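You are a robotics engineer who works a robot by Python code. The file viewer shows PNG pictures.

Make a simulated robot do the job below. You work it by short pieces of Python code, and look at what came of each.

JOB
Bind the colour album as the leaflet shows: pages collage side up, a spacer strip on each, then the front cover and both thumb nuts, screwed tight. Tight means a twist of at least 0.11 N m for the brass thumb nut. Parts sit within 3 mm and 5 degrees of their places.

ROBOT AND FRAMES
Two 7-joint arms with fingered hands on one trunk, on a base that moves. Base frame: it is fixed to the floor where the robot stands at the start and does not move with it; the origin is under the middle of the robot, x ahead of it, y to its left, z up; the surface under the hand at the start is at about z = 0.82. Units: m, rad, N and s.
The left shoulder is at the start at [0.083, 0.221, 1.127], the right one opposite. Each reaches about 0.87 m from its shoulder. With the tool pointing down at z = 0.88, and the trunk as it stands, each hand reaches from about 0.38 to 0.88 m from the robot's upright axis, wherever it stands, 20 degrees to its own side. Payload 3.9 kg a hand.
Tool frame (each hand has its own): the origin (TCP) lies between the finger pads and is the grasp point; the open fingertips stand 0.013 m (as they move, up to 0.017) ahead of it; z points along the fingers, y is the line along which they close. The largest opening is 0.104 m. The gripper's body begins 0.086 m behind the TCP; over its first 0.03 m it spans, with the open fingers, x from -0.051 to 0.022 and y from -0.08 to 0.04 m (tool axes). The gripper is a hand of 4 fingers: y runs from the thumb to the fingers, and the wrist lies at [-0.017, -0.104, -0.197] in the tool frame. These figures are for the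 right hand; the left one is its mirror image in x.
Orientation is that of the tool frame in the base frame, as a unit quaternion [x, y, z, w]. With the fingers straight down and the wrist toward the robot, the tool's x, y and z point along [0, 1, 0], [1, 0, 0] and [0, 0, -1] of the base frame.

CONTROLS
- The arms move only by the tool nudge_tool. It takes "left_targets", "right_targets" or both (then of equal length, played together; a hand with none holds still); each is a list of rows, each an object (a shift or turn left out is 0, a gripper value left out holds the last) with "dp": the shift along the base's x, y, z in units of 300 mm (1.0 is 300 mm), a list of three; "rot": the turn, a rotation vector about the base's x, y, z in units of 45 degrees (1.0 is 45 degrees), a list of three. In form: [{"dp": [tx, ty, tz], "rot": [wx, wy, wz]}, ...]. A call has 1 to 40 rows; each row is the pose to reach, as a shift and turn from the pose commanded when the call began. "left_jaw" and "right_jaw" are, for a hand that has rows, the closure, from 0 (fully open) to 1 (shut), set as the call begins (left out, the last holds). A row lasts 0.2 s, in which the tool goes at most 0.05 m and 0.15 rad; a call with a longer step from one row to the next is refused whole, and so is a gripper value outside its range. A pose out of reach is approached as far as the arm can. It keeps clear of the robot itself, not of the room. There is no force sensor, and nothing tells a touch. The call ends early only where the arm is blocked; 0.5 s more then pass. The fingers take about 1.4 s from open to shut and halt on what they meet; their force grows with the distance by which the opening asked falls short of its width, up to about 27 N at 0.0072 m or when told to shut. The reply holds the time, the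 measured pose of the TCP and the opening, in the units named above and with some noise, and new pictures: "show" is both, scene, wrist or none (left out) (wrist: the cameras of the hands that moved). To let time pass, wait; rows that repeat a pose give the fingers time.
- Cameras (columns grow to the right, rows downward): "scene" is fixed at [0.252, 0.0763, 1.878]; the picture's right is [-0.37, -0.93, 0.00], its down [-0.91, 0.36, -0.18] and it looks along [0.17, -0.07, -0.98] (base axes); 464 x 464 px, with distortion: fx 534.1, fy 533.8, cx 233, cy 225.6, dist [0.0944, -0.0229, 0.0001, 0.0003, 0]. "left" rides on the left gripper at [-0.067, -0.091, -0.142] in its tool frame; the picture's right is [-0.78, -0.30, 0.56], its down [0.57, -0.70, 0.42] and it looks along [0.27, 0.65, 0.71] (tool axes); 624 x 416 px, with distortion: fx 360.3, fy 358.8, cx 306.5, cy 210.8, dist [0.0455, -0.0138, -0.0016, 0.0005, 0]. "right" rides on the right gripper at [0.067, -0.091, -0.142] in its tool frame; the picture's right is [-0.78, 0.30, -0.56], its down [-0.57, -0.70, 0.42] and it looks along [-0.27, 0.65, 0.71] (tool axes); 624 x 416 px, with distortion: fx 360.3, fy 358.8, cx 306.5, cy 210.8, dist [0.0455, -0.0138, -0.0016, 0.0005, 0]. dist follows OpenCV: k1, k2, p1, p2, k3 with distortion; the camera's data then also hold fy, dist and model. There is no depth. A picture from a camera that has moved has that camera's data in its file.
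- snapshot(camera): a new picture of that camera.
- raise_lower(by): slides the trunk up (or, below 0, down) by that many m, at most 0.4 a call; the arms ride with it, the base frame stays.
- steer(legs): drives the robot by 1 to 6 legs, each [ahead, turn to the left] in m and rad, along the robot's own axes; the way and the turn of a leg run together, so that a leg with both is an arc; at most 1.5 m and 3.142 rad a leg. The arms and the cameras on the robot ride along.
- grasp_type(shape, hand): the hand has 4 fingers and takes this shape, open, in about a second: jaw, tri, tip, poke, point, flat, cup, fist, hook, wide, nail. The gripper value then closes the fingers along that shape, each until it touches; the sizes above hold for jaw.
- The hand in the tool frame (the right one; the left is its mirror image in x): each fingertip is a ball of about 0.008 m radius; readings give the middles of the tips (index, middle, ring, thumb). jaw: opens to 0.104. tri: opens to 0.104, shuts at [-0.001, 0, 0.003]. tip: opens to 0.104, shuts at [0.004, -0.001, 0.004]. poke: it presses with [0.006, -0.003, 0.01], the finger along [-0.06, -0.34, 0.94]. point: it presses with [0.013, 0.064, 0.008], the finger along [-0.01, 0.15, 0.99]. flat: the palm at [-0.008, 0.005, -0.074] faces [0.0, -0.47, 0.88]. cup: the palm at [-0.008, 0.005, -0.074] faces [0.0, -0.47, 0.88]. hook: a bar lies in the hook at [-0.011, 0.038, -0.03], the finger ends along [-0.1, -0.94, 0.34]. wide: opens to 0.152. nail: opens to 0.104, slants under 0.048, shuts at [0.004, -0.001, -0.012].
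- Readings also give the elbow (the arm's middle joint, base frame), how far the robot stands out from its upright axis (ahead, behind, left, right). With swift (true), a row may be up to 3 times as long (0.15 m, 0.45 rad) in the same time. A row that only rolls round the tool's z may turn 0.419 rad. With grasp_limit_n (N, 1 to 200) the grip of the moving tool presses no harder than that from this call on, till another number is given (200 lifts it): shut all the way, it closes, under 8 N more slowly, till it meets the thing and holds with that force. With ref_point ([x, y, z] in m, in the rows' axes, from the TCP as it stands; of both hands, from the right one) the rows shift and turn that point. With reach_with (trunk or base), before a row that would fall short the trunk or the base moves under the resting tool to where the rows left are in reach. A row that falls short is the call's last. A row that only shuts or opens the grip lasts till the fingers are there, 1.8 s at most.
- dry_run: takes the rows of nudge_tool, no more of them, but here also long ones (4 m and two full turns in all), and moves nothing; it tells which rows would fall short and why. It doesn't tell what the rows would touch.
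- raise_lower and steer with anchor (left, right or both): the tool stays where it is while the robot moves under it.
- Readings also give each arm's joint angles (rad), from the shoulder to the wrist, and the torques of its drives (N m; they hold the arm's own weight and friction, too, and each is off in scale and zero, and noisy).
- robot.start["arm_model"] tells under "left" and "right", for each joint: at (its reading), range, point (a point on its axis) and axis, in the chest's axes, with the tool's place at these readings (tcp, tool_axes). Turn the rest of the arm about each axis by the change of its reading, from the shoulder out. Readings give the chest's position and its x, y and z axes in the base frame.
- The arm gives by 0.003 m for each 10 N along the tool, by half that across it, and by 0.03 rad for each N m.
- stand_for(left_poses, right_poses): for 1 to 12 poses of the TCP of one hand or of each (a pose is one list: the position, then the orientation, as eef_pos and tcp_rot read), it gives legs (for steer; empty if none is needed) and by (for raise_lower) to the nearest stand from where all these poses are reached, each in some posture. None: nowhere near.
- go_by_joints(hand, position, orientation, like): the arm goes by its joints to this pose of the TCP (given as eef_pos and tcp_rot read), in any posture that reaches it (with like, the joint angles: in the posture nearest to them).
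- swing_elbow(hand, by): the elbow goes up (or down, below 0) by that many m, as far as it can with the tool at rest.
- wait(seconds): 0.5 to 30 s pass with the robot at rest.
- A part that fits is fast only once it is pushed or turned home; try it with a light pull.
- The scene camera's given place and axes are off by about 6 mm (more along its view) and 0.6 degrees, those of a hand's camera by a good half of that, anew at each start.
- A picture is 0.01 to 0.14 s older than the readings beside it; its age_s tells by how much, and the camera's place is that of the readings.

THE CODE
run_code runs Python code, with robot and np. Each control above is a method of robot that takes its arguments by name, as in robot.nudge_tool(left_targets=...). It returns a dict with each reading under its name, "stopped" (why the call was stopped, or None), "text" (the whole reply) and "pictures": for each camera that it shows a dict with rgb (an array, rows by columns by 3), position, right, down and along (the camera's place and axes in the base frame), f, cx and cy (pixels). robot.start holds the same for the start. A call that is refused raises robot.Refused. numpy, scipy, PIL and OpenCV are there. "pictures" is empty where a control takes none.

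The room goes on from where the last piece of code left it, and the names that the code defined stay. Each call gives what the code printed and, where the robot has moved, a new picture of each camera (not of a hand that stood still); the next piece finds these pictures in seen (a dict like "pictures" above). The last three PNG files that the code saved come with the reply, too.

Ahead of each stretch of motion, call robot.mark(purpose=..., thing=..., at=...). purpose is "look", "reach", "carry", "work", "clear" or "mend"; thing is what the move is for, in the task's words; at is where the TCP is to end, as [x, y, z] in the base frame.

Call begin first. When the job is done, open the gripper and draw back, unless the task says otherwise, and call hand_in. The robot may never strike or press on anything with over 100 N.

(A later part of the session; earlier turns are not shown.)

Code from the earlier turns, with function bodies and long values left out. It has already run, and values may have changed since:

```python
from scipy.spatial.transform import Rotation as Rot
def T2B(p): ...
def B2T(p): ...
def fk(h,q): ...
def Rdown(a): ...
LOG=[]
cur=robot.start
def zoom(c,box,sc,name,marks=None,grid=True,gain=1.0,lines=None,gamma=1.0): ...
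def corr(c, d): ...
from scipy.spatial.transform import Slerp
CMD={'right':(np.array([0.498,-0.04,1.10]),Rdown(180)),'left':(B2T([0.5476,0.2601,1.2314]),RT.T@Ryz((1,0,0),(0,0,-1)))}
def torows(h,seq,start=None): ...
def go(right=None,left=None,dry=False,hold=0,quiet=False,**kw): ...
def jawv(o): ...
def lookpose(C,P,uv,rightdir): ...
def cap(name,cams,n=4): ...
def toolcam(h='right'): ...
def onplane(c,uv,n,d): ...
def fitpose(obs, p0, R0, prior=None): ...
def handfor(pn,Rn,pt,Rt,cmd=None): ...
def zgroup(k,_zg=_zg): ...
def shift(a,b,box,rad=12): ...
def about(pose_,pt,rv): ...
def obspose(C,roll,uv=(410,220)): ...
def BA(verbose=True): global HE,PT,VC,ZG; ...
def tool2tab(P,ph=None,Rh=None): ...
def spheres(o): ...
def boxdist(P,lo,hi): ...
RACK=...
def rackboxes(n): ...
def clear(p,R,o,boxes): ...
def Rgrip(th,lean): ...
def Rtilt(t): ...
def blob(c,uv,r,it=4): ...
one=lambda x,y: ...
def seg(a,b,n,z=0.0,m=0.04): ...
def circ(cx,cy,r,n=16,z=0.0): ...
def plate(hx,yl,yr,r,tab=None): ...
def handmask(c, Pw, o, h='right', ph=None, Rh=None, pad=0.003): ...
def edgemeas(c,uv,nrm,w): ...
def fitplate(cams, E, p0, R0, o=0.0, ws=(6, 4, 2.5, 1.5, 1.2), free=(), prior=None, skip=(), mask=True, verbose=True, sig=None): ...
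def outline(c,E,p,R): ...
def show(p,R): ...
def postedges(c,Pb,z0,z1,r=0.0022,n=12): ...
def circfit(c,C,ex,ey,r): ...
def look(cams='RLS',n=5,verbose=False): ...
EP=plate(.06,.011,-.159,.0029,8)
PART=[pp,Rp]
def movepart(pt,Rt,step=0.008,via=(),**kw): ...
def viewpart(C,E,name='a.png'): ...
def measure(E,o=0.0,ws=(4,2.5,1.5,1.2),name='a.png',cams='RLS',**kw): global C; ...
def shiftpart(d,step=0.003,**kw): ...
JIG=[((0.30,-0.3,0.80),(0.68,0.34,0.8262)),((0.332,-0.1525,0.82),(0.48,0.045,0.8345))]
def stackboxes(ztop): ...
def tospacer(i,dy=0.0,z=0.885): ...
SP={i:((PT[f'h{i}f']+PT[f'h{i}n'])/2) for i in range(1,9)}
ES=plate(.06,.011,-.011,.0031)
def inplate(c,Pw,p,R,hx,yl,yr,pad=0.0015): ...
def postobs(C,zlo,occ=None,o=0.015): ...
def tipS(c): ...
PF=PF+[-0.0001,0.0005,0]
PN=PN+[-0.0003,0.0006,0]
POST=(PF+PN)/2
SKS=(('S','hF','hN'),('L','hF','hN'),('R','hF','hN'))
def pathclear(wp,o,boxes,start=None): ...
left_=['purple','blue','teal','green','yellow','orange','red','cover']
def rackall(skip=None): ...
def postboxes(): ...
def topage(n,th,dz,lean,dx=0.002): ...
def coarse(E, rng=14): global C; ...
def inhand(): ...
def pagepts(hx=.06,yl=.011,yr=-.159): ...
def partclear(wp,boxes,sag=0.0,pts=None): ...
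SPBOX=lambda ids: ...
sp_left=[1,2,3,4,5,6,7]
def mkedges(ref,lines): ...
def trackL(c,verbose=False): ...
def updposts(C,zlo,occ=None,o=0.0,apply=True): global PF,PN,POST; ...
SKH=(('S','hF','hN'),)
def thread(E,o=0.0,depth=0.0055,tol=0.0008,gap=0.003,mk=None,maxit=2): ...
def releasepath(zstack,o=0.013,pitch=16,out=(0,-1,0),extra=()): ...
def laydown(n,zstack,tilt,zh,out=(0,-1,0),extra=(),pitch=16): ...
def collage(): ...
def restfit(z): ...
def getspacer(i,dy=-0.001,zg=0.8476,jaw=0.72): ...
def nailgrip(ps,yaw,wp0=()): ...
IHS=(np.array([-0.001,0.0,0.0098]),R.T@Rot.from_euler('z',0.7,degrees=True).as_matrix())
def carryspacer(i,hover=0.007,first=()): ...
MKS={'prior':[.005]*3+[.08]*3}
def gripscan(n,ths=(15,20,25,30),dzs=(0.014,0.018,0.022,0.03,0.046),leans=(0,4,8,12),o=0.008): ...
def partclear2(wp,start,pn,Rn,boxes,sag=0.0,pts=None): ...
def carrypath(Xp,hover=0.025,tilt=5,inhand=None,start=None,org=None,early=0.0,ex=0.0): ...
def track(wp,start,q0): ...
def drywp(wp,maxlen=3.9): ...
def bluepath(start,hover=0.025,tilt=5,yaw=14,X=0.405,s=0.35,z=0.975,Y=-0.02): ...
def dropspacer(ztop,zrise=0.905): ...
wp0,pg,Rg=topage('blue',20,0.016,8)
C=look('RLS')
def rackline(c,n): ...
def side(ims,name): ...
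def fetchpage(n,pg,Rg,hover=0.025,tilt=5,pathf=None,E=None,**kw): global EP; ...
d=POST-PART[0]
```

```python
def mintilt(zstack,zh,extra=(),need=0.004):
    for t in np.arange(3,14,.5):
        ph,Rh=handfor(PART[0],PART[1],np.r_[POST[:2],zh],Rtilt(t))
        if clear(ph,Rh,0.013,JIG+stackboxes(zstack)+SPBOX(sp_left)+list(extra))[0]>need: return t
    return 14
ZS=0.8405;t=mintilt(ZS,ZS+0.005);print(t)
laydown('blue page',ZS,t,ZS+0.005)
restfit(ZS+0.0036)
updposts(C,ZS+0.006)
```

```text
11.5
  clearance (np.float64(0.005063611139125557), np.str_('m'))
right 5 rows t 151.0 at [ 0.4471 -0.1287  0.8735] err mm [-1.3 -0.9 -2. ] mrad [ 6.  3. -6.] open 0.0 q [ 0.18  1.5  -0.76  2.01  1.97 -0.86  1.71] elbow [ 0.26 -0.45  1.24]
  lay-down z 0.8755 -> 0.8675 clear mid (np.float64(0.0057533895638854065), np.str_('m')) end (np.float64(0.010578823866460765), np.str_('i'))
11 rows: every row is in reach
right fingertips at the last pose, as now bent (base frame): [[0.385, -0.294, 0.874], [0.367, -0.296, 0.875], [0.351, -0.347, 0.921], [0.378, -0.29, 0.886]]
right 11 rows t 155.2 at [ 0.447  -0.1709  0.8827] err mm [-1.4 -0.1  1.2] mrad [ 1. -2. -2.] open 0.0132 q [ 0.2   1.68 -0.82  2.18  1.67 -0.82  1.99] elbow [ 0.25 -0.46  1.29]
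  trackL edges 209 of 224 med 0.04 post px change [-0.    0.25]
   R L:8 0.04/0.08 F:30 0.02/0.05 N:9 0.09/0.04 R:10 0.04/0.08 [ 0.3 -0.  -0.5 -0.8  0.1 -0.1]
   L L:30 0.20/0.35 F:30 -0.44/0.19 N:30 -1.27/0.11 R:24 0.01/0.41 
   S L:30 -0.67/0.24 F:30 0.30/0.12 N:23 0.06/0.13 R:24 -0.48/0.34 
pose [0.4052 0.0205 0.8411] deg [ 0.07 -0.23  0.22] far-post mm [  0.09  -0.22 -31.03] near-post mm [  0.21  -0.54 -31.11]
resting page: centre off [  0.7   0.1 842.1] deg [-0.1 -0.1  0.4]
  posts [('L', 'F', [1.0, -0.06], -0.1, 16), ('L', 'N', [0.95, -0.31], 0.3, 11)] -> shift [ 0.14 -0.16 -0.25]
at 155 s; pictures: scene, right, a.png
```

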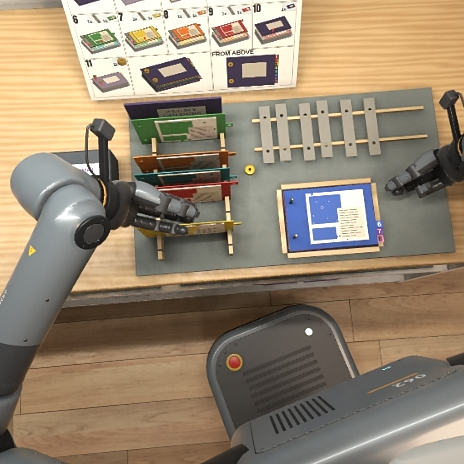

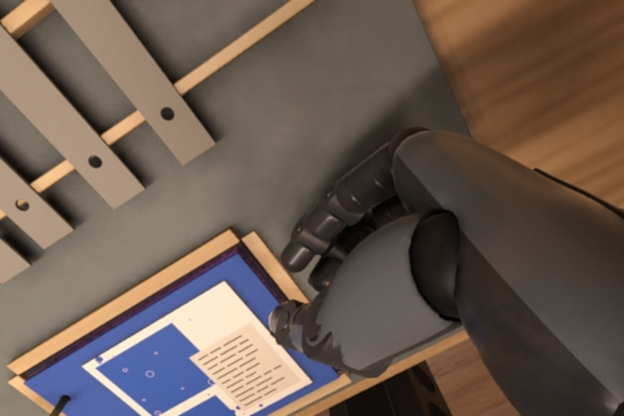

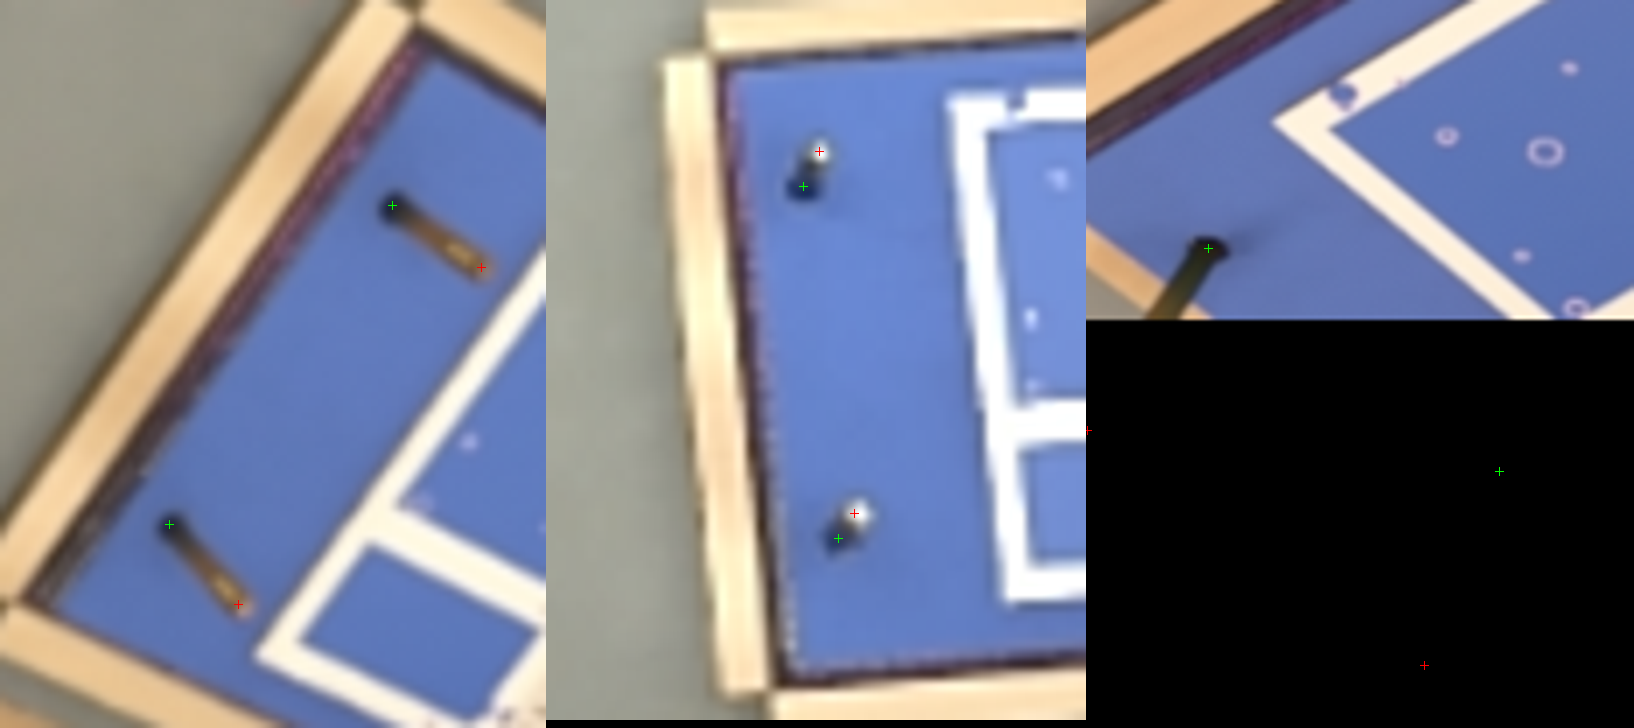

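```python
PN=PN+[0,-0.0003,0];POST=(PF+PN)/2
def RYP(): return Rot.from_euler('z',np.arctan2(PF[1]-PN[1],PF[0]-PN[0])).as_matrix()
def Rtilt(t): return RYP()@Rot.from_euler('x',-np.radians(t)).as_matrix()
print(PF,PN)
def pickspacer(i,yaw=0,ztop=0.85,dy=0.0):
    p,R=CMD['right'];ps=SP[i]+[0,dy,0];t=np.array([ps[0]-0.0007,ps[1]+0.0008,0.8453]);Rs=Rdown(92+yaw)
    mid=Slerp([0,1],Rot.from_matrix([R,Rs]))(0.5).as_matrix()
    wp=[((p+t)/2*[1,1,0]+[0,0,0.915],mid,0.035,1.5),(t+[0,0,0.026],Rs,0.035)]
    print('  path',pathclear(wp,0.018,JIG+SPBOX(sp_left)+postboxes()+rackall()+stackboxes(ztop)))
    tx=drywp(wp+[(t,Rs,0.01)])[1]
    if 'every row is in reach' not in tx: print(tx);raise RuntimeError('reach')
    nailgrip(ps,yaw,wp)
    f=np.array(cur['right_fingertips'])
    if not (0.017<f[0,1]-f[3,1]<0.034): raise RuntimeError('grip')
def liftspacer(i,hover=0.008):
    p,R=CMD['right']
    first=[(p+[0,0,0.0022],R,0.0008),(p+[0,0,0.010],R,0.003)]
    carryspacer(i,hover,first)
def carryspacer(i,hover=0.007,first=()):
    p,R=CMD['right'];pn,Rn=p+R@IHS[0],R@IHS[1];ph,Rh=handfor(pn,Rn,POST+[0,0,hover],RYP())
    robot.mark(purpose='carry',thing='spacer strip',at=list(T2B((0.405,0.02,0.86))))
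    go(right=list(first),quiet=True);f=np.array(cur['right_fingertips']);print('  ',f[[0,1,3]].tolist())
    if not (0.016<f[0,1]-f[3,1]<0.030 and 0.016<f[1,1]-f[3,1]<0.032): raise RuntimeError('grip')
    wp=[(np.r_[p[:2],0.870],R,0.008,1.5),(np.r_[p[:2]+[-0.015,0],0.905],R,0.025),(ph+[0.012,0,0.017],Rh,0.04),(ph,Rh,0.012)]
    go(right=wp);sp_left.remove(i);PART[0],PART[1]=POST+[0,0,hover],RYP()
    print('  ',cur['right_fingertips'])
    measure(ES,o=0.015,ws=(6,4,2.5,1.5,1.2),prior=[.005]*3+[.08]*3)
    print('  in hand',inhand()[0])
    zoom(C['L'],(350,150,480,280),5,'b.png',gamma=0.8,lines=outline(C['L'],ES,*PART))
pickspacer(6)
liftspacer(6)
```

```text
[0.4402 0.0207 0.8722] [0.3701 0.0203 0.872 ]
  path (np.float64(20.7), 'i', 22, 23)
right 28 rows t 161.2 at [ 0.5837 -0.1566  0.8454] err mm [-0.2 -0.7  0.1] mrad [-4. -1. -2.] open 0.0201 q [ 0.38  1.17 -0.66  1.61  1.8  -1.   -1.16] elbow [ 0.31 -0.4   1.16]
   [[-0.0095, 0.0168, 0.0021], [0.0098, 0.0175, 0.0024], [-0.0002, -0.0179, 0.0035]] [10.14, 14.51, 6.37, 0.99, -0.21, 0.42, 0.01]
right 2 rows t 162.4 at [ 0.5848 -0.1551  0.8481] err mm [1.  0.8 2.8] mrad [-2. -2. -2.] open 0.016 q [ 0.38  1.17 -0.65  1.61  1.8  -1.   -1.16] elbow [ 0.31 -0.4   1.17]
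   [[0.0083, 0.0125, 0.0035], [-0.0111, 0.014, 0.0027], [-0.0291, -0.0059, -0.059], [0.0, -0.012, 0.0007]]
   [[0.007, 0.0069, 0.0017], [-0.0116, 0.014, 0.0036], [0.0012, -0.0102, 0.0009]]
right 13 rows t 167.2 at [0.4026 0.0202 0.8896] err mm [-1.6 -0.3 -0.3] mrad [-1.  4. -1.] open 0.0096 q [ 0.3   1.14 -0.89  2.33  1.   -0.83 -0.17] elbow [ 0.29 -0.41  1.15]
   [[0.0068, 0.0053, 0.0013], [-0.0111, 0.0144, 0.0038], [-0.03, -0.0034, -0.0643], [0.0012, -0.0082, 0.0015]]
  trackL edges 195 of 224 med 0.05 post px change [0.15 0.09]
   R L:9 0.01/0.19 N:8 0.82/0.49 R:13 -0.04/0.17 hN:16 0.43/0.22 [ 0.2 -0.3  0.1  0.4  0.2 -0. ]
   L L:18 -0.05/0.39 F:8 -0.20/0.18 N:8 0.05/0.04 R:9 -0.14/0.30 hF:10 -0.02/0.17 hN:11 0.16/0.19 
   S L:10 -0.28/0.18 N:8 -0.21/0.11 R:13 0.03/0.13 hN:16 -0.09/0.15 
pose [0.4035 0.0224 0.8796] deg [-5.28 -3.31 -2.99] far-post mm [-1.81  0.01  9.43] near-post mm [-1.48  3.82  5.43]
  in hand [-0.0009  0.0022  0.01  ]
at 167 s; pictures: scene, right, a.png, b.png
```

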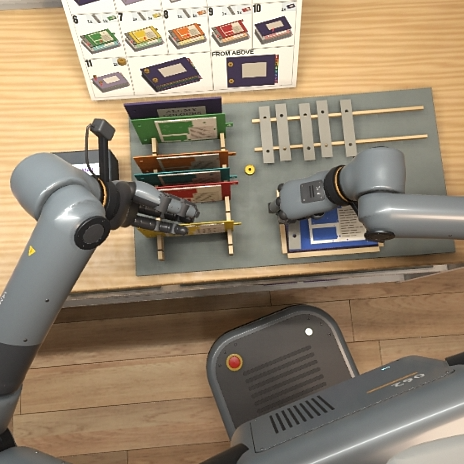

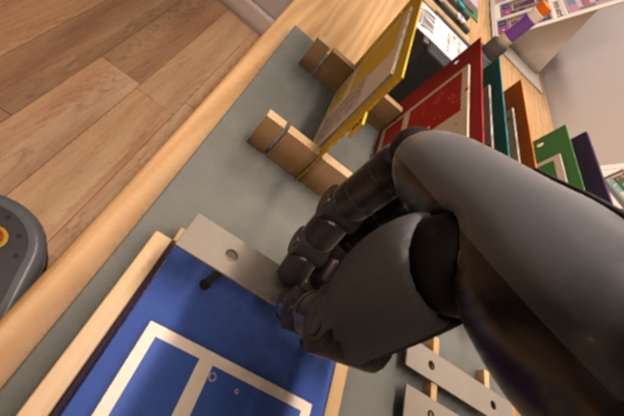

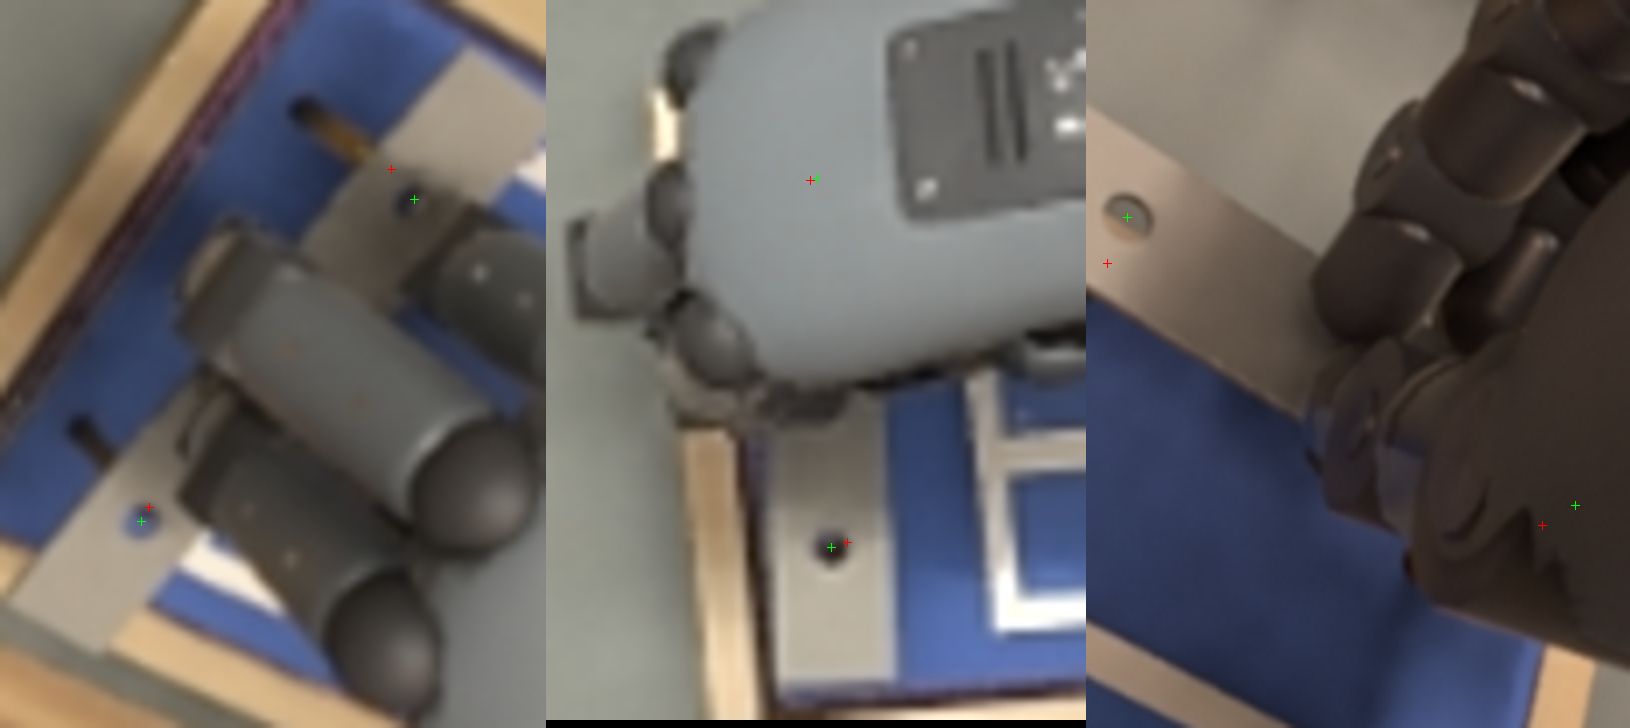

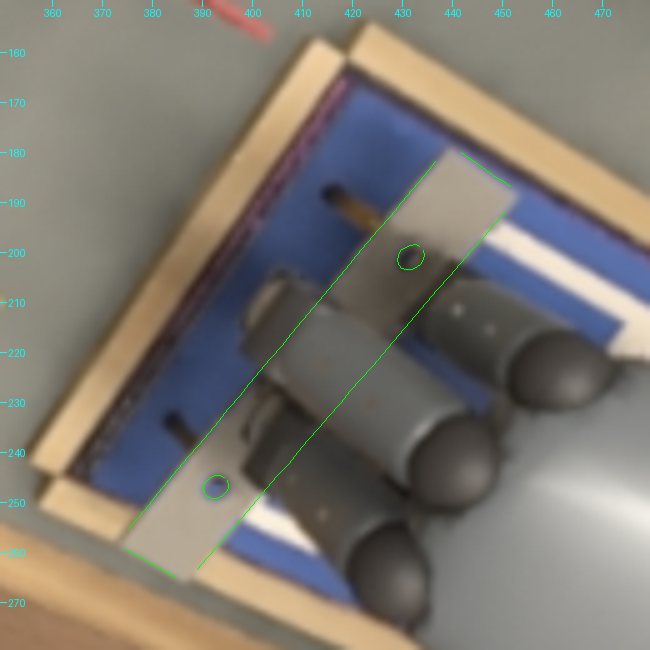

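```python
movepart(POST+[0,0,.0035],Rtilt(2))
print(cur['right_fingertips'])
measure(ES,o=0.012,ws=(4,2.5,1.5,1.2),**MKS)
```

```text
right 4 rows t 168.3 at [0.4053 0.0187 0.8855] err mm [-1.3  0.6 -0.3] mrad [3. 0. 3.] open 0.0096 q [ 0.32  1.17 -0.87  2.28  1.23 -0.78 -0.36] elbow [ 0.3  -0.41  1.16]
[[0.0068, 0.0053, 0.0013], [-0.0111, 0.0144, 0.0038], [-0.03, -0.0034, -0.0643], [0.0012, -0.0082, 0.0015]]
  trackL edges 196 of 224 med 0.04 post px change [0.02 0.17]
   R L:10 -0.00/0.13 N:8 -0.06/0.92 R:13 -0.04/0.21 hN:15 -0.10/1.08 [ 0.4  0.1  0.1 -0.1  0.5 -0.1]
   L L:19 -0.04/0.33 F:8 -0.11/0.03 N:8 -0.08/0.14 R:11 -0.10/0.24 hF:16 -0.44/0.14 hN:16 0.20/0.14 
   S L:10 0.05/0.08 N:8 -0.09/0.11 R:13 0.10/0.09 hN:16 -0.98/0.18 
pose [0.4047 0.0205 0.8755] deg [-2.03 -0.46  0.63] far-post mm [-0.55  0.2   3.56] near-post mm [-0.43 -0.22  3.22]
at 168 s; pictures: scene, right, a.png
```

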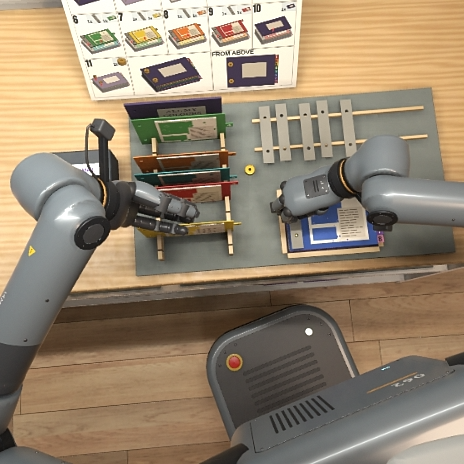

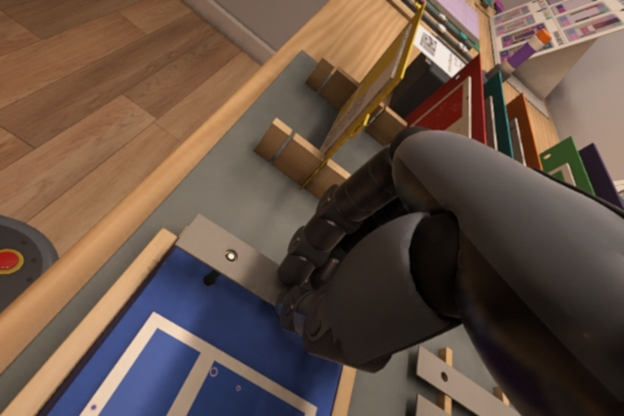

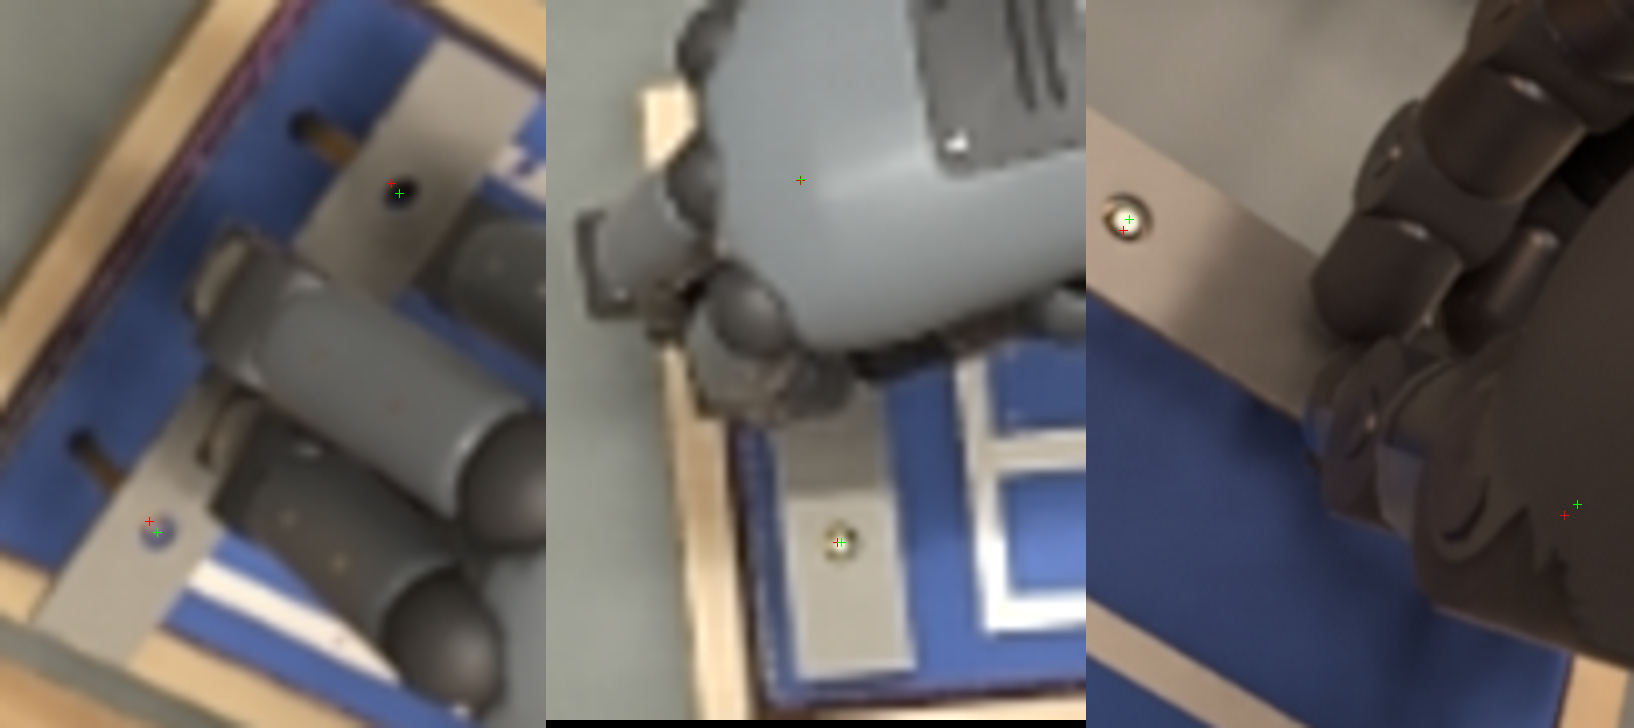

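```python
def lowerspacer(ztop):
    p,R=CMD['right'];d=np.r_[np.clip((POST-PART[0])[:2]*0.7,-.001,.001),0];h=PART[0][2]-POST[2]
    dz=ztop+0.0065-PART[0][2]
    go(right=[(p+d+[0,0,-(h+0.004)],R,0.003),(p+d+[0,0,dz],R,0.005)]);PART[0]=PART[0]+d+[0,0,dz]
    print('  ',cur['right_fingertips'],cur['right_joint torques'])
    measure(ES,o=.015,skip=SKS,ws=(6,4,2.5,1.5,1.2),**MKS)
lowerspacer(0.8421)
```

```text
right 8 rows t 170.2 at [0.4066 0.0197 0.8747] err mm [-0.3  1.6 15.8] mrad [ 13. -12.   4.] open 0.0116 q [ 0.32  1.14 -0.89  2.24  1.21 -0.76 -0.38] elbow [ 0.29 -0.4   1.15]
   [[0.0071, 0.0034, 0.0008], [-0.0112, 0.0134, 0.0022], [-0.03, -0.0034, -0.0643], [0.0005, -0.01, 0.0023]] [-0.24, 10.15, -2.46, -3.8, -0.81, -1.82, -0.39]
  trackL edges 183 of 224 med 0.08 post px change [0.23 0.16]
   R L:3 1.19/1.20 N:8 -0.02/0.13 R:6 -0.22/0.89 [ 0.  -0.1  0.   0.2  0.1  0. ]
   L L:30 -0.01/0.07 F:4 -0.85/0.45 N:8 0.02/0.36 R:17 -0.31/0.34 
   S L:12 -0.09/0.11 N:5 -1.04/0.14 R:4 -0.26/0.50 
pose [0.4033 0.0261 0.8408] deg [-16.72  -0.59   0.59] far-post mm [ -1.91   5.78 -31.1 ] near-post mm [ -1.79   5.31 -31.5 ]
at 170 s; pictures: scene, right, left, a.png
```

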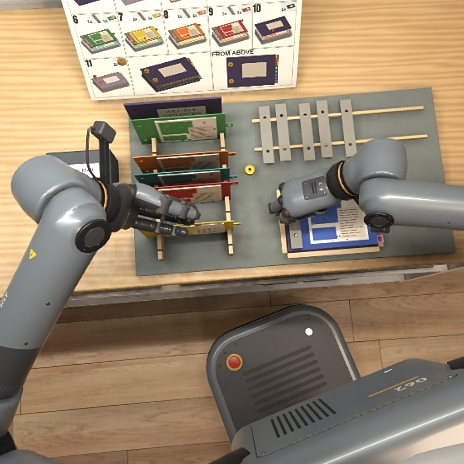

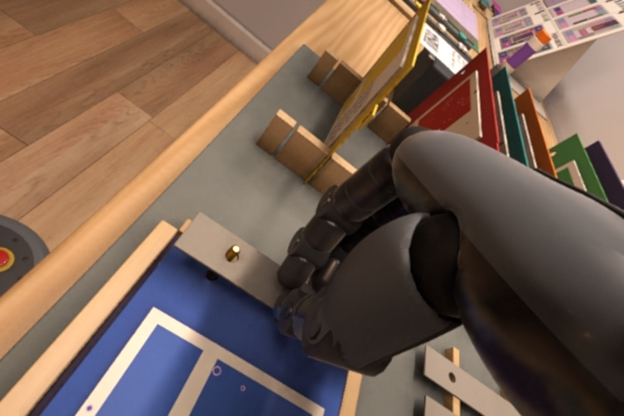

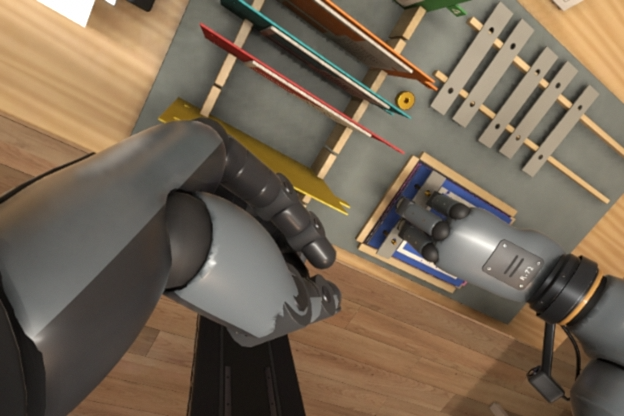

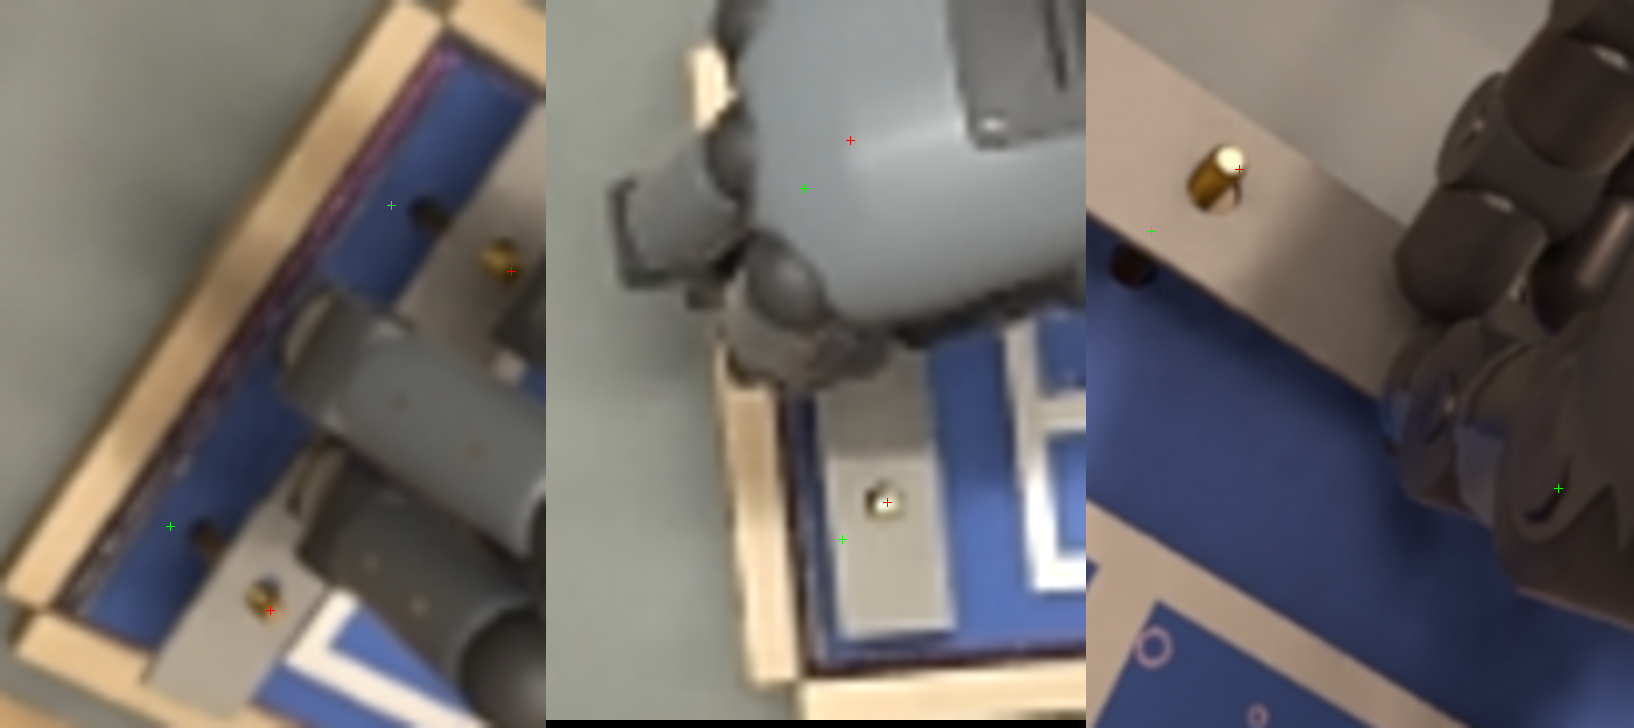

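```python
q=np.array(cur['right_joint angles']);pp,RR,pts,axs=fk('right',q)
J=np.vstack([np.cross(axs,pp-pts).T,axs.T])
for L_ in LOG[-4:]: print(L_['t'],L_['right_joint torques'],L_['chest position'],L_['right_eef_pos'],L_['left_eef_pos'])
dt=np.array(cur['right_joint torques'])-np.array(LOG[-2]['right_joint torques'])
W=np.linalg.lstsq(J.T,-dt,rcond=None)[0];print('ext force (table)',B2T(W[:3]),'torque',B2T(W[3:]))
F=np.linalg.lstsq(J[:3].T,-dt,rcond=None)[0];print(B2T(F),J[:3].T@F+dt)
print(np.round(tool2tab(cur['right_fingertips']),4))
side([zoom(C['R'],(170,200,330,340),6,None,gamma=.7),zoom(C['L'],(370,165,460,270),8,None,gamma=.7)],'b.png')
```

```text
164.3 [10.44, 14.51, 6.77, 0.79, -0.1, 0.36, -0.03] [0.0003, 0.0003, 1.273] [0.5136, -0.3205, 0.8548] [0.4294, 0.0819, 1.0753]
167.2 [7.21, 7.95, 5.1, 2.85, -0.94, 0.96, -0.09] [-0.0003, -0.0004, 1.2699] [0.3908, -0.0989, 0.8896] [0.4294, 0.082, 1.0753]
168.3 [8.0, 8.76, 5.54, 2.43, -0.61, 0.87, -0.04] [-0.0003, -0.0004, 1.2699] [0.3929, -0.1012, 0.8855] [0.4293, 0.082, 1.0753]
170.2 [-0.24, 10.15, -2.46, -3.8, -0.81, -1.82, -0.39] [-0.0035, 0.001, 1.2706] [0.3944, -0.1006, 0.8747] [0.4269, 0.0819, 1.0782]
ext force (table) [ 2.5058 -2.6644 25.9519] torque [0.5523 0.8174 0.6241]
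[ 0.6041 -1.2632 25.7088] [-0.2599 -0.1876  0.2173  0.09   -0.4613 -0.2827 -0.0571]
[[0.3993 0.0228 0.8745]
 [0.417  0.0337 0.873 ]
 [0.4398 0.0133 0.9372]
 [0.4064 0.0098 0.8717]]
at 170 s; pictures: b.png
```

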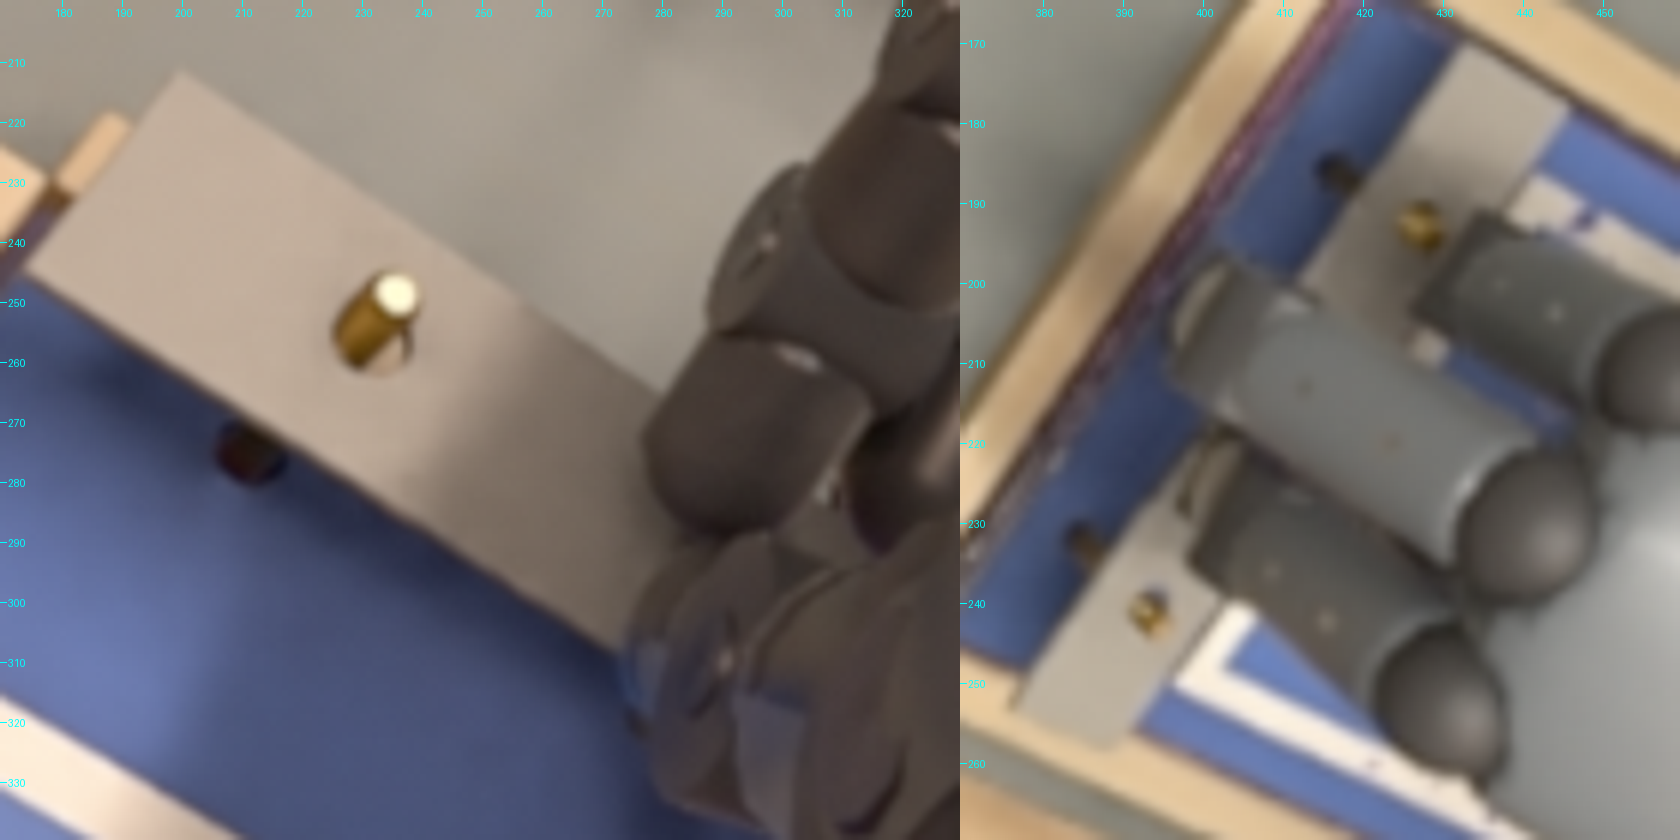

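```python
robot.mark(purpose='mend',thing='spacer strip',at=list(T2B((0.405,0.019,0.877))))
p,R=CMD['right']
go(right=[(np.r_[p[:2]+[-0.0008,0],0.8768],R,0.006)])
print(cur['right_fingertips'],cur['right_joint torques'])
PART[0],PART[1]=POST+[0,0,-0.005],RYP()
measure(ES,o=.012,skip=SKS,ws=(4,2.5,1.5,1.2),**MKS)
side([zoom(C['R'],(170,200,330,340),6,None,gamma=.7),zoom(C['L'],(370,165,460,270),8,None,gamma=.7)],'b.png')
```

```text
right 4 rows t 171.3 at [0.4045 0.0179 0.8767] err mm [-1.6 -0.2 -0.1] mrad [1. 0. 3.] open 0.0099 q [ 0.32  1.16 -0.88  2.26  1.22 -0.77 -0.37] elbow [ 0.29 -0.41  1.15]
[[0.0071, 0.0057, 0.0005], [-0.0112, 0.0146, 0.0039], [-0.03, -0.0034, -0.0643], [0.001, -0.0085, 0.0006]] [8.18, 8.05, 5.3, 2.52, -0.61, 0.82, -0.06]
  trackL edges 195 of 224 med 0.05 post px change [0.04 0.15]
   R L:10 -0.14/0.19 N:6 0.04/0.40 R:13 -0.05/0.19 [ 0.1 -0.2  0.1  0.3  0.2  0. ]
   L L:19 -0.06/0.22 F:8 -0.09/0.12 R:10 -0.22/0.11 
   S L:10 -0.02/0.13 N:8 -0.10/0.10 R:13 0.09/0.12 
pose [0.4048 0.0199 0.8671] deg [-2.59  0.45 -0.12] far-post mm [-0.45 -0.82 -5.41] near-post mm [-0.33 -0.31 -4.67]
at 171 s; pictures: scene, left, a.png, b.png
```

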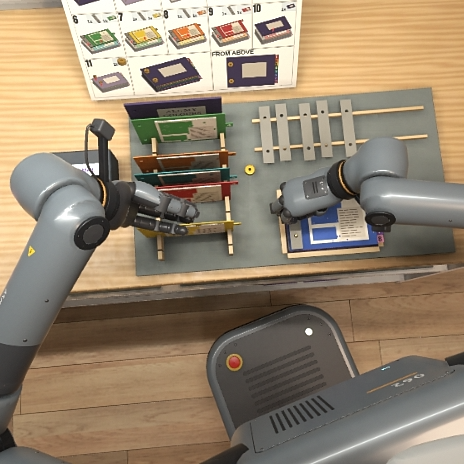

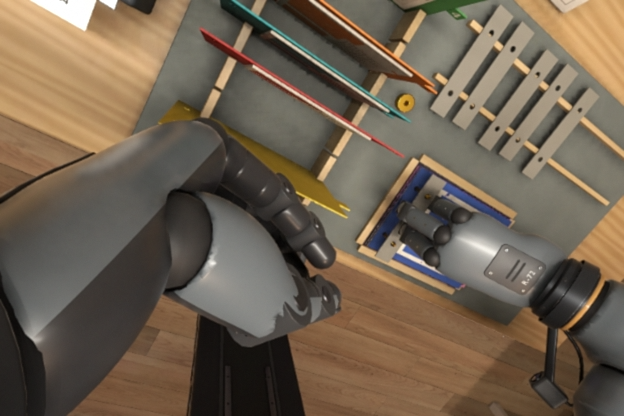

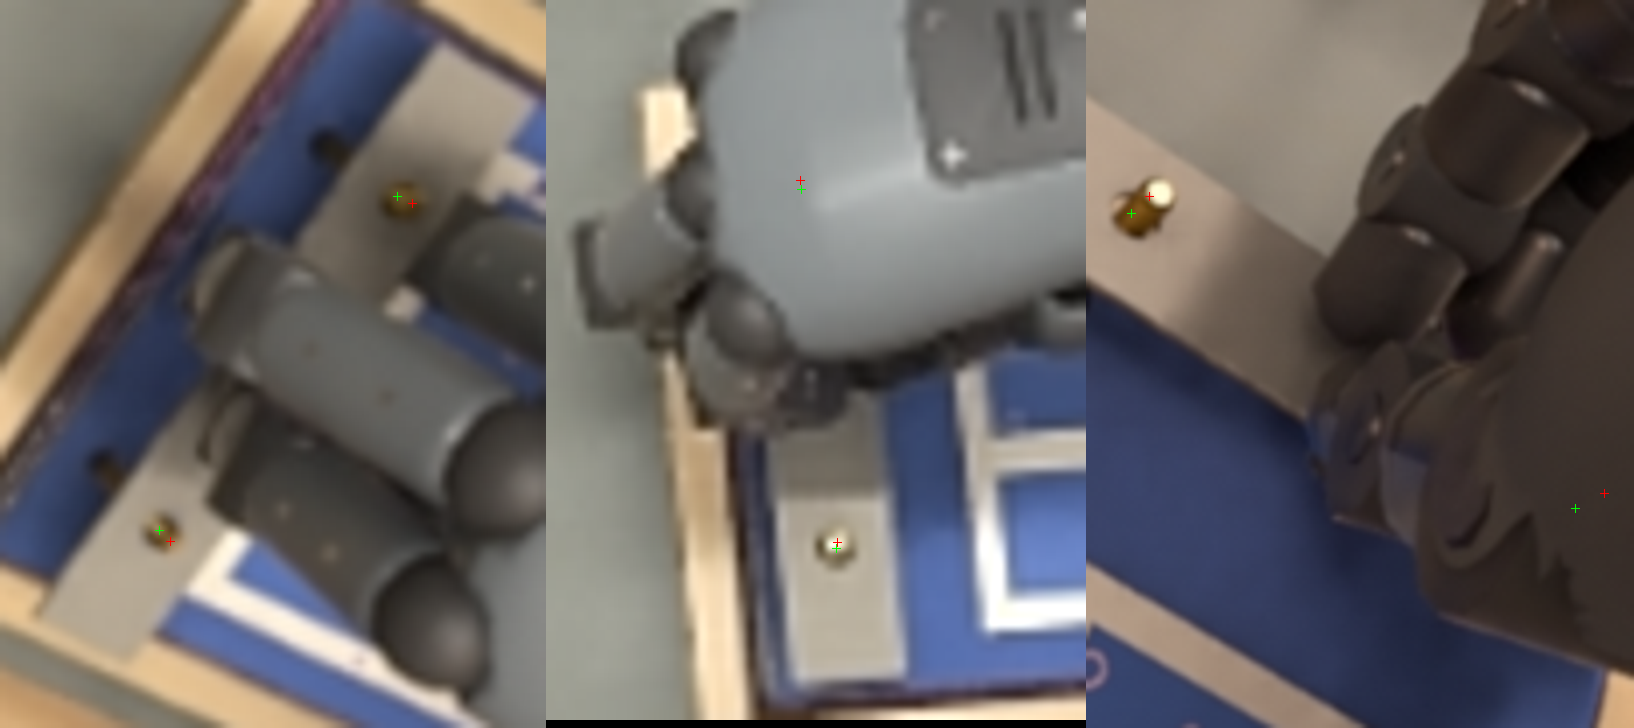

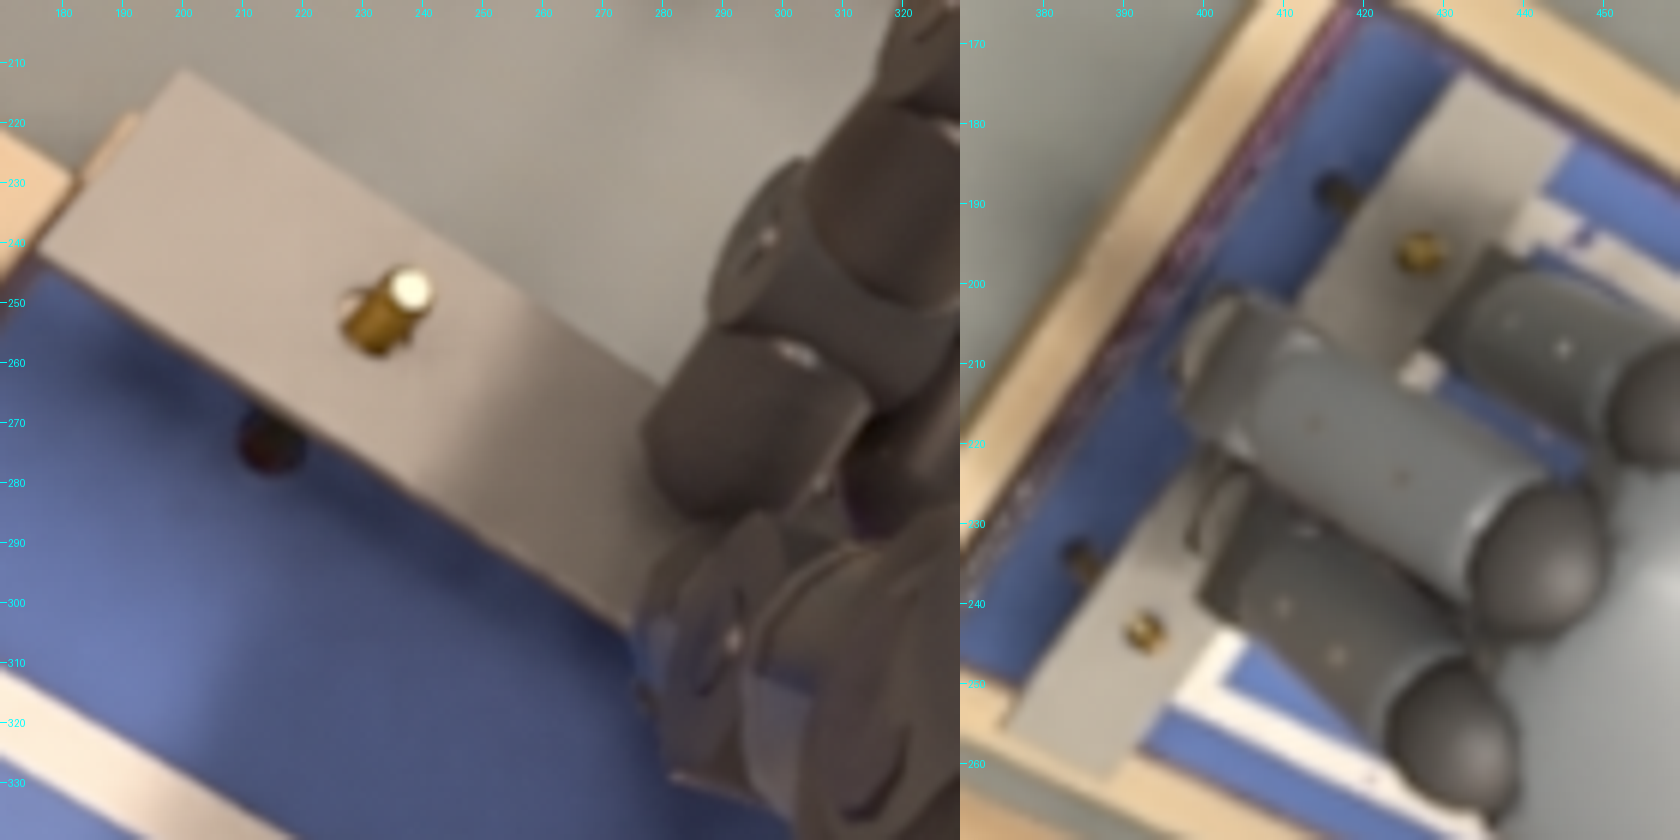

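```python
p,R=CMD['right']
robot.mark(purpose='clear',thing='spacer strip',at=list(T2B((p[0],p[1],0.905))))
go(right=[(p,None,0.02)],right_jaw=0.76)
C=look('RLS')
side([zoom(C['R'],(170,200,330,340),5,None,gamma=.7),zoom(C['L'],(360,150,470,270),6,None,gamma=.7,lines=outline(C['L'],ES,np.r_[POST[:2],0.8441],RYP()))],'b.png')
# where does the red page stand now?
side([zoom(C['L'],(180,0,460,230),4,None,lines=[rackline(C['L'],m) for m in('red','teal','orange','yellow')])],'a.png')
for r_ in gripscan('teal',ths=(15,20,25),dzs=(0.014,0.02,0.03,0.038,0.046),leans=(0,4,8)): print(r_)
```

```text
right 2 rows t 172.5 at [0.4047 0.0179 0.8766] err mm [-1.4 -0.2 -0.2] mrad [1. 2. 1.] open 0.0249 q [ 0.32  1.16 -0.88  2.26  1.22 -0.77 -0.37] elbow [ 0.29 -0.41  1.15]
(15, 0.014, 0, np.float64(-9.2), 'm', [12.9, 8.2, 10.1], [8.3, 25.7, 14.8])
(15, 0.014, 4, np.float64(-7.8), 't', [12.3, 7.7, 10.7], [8.1, 25.5, 14.9])
(15, 0.014, 8, np.float64(-9.6), 't', [11.8, 7.1, 11.3], [8.0, 25.4, 15.1])
(15, 0.02, 0, np.float64(-9.2), 'm', [12.9, 8.2, 10.1], [14.3, 31.7, 20.8])
(15, 0.02, 4, np.float64(-7.8), 't', [12.3, 7.7, 10.7], [14.1, 31.5, 20.9])
(15, 0.02, 8, np.float64(-9.6), 't', [11.8, 7.1, 11.3], [14.0, 31.4, 21.1])
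(15, 0.03, 0, np.float64(-4.3), 'i', [12.9, 8.2, 10.1], [24.3, 41.7, 30.8])
(15, 0.03, 4, np.float64(-3.0), 'm', [12.3, 7.7, 10.7], [24.1, 41.5, 30.9])
(15, 0.03, 8, np.float64(-2.5), 't', [11.8, 7.1, 11.3], [24.0, 41.4, 31.1])
(15, 0.038, 0, np.float64(-5.0), 'i', [12.9, 8.2, 10.1], [32.3, 49.7, 38.8])
(15, 0.038, 4, np.float64(-2.6), 'i', [12.3, 7.7, 10.7], [32.1, 49.5, 38.9])
(15, 0.038, 8, np.float64(-1.8), 't', [11.8, 7.1, 11.3], [32.0, 49.4, 39.1])
(15, 0.046, 0, np.float64(-5.0), 'i', [12.9, 8.2, 10.1], [40.3, 57.7, 46.8])
(15, 0.046, 4, np.float64(-2.6), 'i', [12.3, 7.7, 10.7], [40.1, 57.5, 46.9])
(15, 0.046, 8, np.float64(-1.8), 't', [11.8, 7.1, 11.3], [40.0, 57.4, 47.1])
(20, 0.014, 0, np.float64(-9.0), 'm', [13.4, 7.2, 10.0], [8.8, 25.7, 15.0])
(20, 0.014, 4, np.float64(-7.9), 't', [12.8, 6.7, 10.6], [8.6, 25.5, 15.2])
(20, 0.014, 8, np.float64(-9.6), 't', [12.3, 6.1, 11.2], [8.4, 25.3, 15.4])
(20, 0.02, 0, np.float64(-9.0), 'm', [13.4, 7.2, 10.0], [14.8, 31.7, 21.0])
(20, 0.02, 4, np.float64(-7.9), 't', [12.8, 6.7, 10.6], [14.6, 31.5, 21.2])
(20, 0.02, 8, np.float64(-9.6), 't', [12.3, 6.1, 11.2], [14.4, 31.3, 21.4])
(20, 0.03, 0, np.float64(-4.7), 'm', [13.4, 7.2, 10.0], [24.8, 41.7, 31.0])
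(20, 0.03, 4, np.float64(-4.8), 'm', [12.8, 6.7, 10.6], [24.6, 41.5, 31.2])
(20, 0.03, 8, np.float64(-4.9), 't', [12.3, 6.1, 11.2], [24.4, 41.3, 31.4])
(20, 0.038, 0, np.float64(-5.8), 'i', [13.4, 7.2, 10.0], [32.8, 49.7, 39.0])
(20, 0.038, 4, np.float64(-3.2), 'i', [12.8, 6.7, 10.6], [32.6, 49.5, 39.2])
(20, 0.038, 8, np.float64(-2.0), 't', [12.3, 6.1, 11.2], [32.4, 49.3, 39.4])
(20, 0.046, 0, np.float64(-5.8), 'i', [13.4, 7.2, 10.0], [40.8, 57.7, 47.0])
(20, 0.046, 4, np.float64(-3.2), 'i', [12.8, 6.7, 10.6], [40.6, 57.5, 47.2])
(20, 0.046, 8, np.float64(-2.0), 't', [12.3, 6.1, 11.2], [40.4, 57.3, 47.4])
(25, 0.014, 0, np.float64(-8.8), 'm', [13.8, 6.2, 9.9], [9.3, 25.7, 15.3])
(25, 0.014, 4, np.float64(-7.9), 't', [13.3, 5.7, 10.5], [9.1, 25.4, 15.5])
(25, 0.014, 8, np.float64(-9.6), 't', [12.7, 5.1, 11.0], [8.9, 25.2, 15.8])
(25, 0.02, 0, np.float64(-8.8), 'm', [13.8, 6.2, 9.9], [15.3, 31.7, 21.3])
(25, 0.02, 4, np.float64(-7.9), 't', [13.3, 5.7, 10.5], [15.1, 31.4, 21.5])
(25, 0.02, 8, np.float64(-9.6), 't', [12.7, 5.1, 11.0], [14.9, 31.2, 21.8])
(25, 0.03, 0, np.float64(-6.7), 'm', [13.8, 6.2, 9.9], [25.3, 41.7, 31.3])
(25, 0.03, 4, np.float64(-6.3), 'm', [13.3, 5.7, 10.5], [25.1, 41.4, 31.5])
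(25, 0.03, 8, np.float64(-7.3), 't', [12.7, 5.1, 11.0], [24.9, 41.2, 31.8])
(25, 0.038, 0, np.float64(-6.0), 'i', [13.8, 6.2, 9.9], [33.3, 49.7, 39.3])
(25, 0.038, 4, np.float64(-3.8), 'i', [13.3, 5.7, 10.5], [33.1, 49.4, 39.5])
(25, 0.038, 8, np.float64(-2.2), 't', [12.7, 5.1, 11.0], [32.9, 49.2, 39.8])
(25, 0.046, 0, np.float64(-6.0), 'i', [13.8, 6.2, 9.9], [41.3, 57.7, 47.3])
(25, 0.046, 4, np.float64(-3.8), 'i', [13.3, 5.7, 10.5], [41.1, 57.4, 47.5])
(25, 0.046, 8, np.float64(-2.2), 't', [12.7, 5.1, 11.0], [40.9, 57.2, 47.8])
at 173 s; pictures: scene, right, b.png, a.png
```

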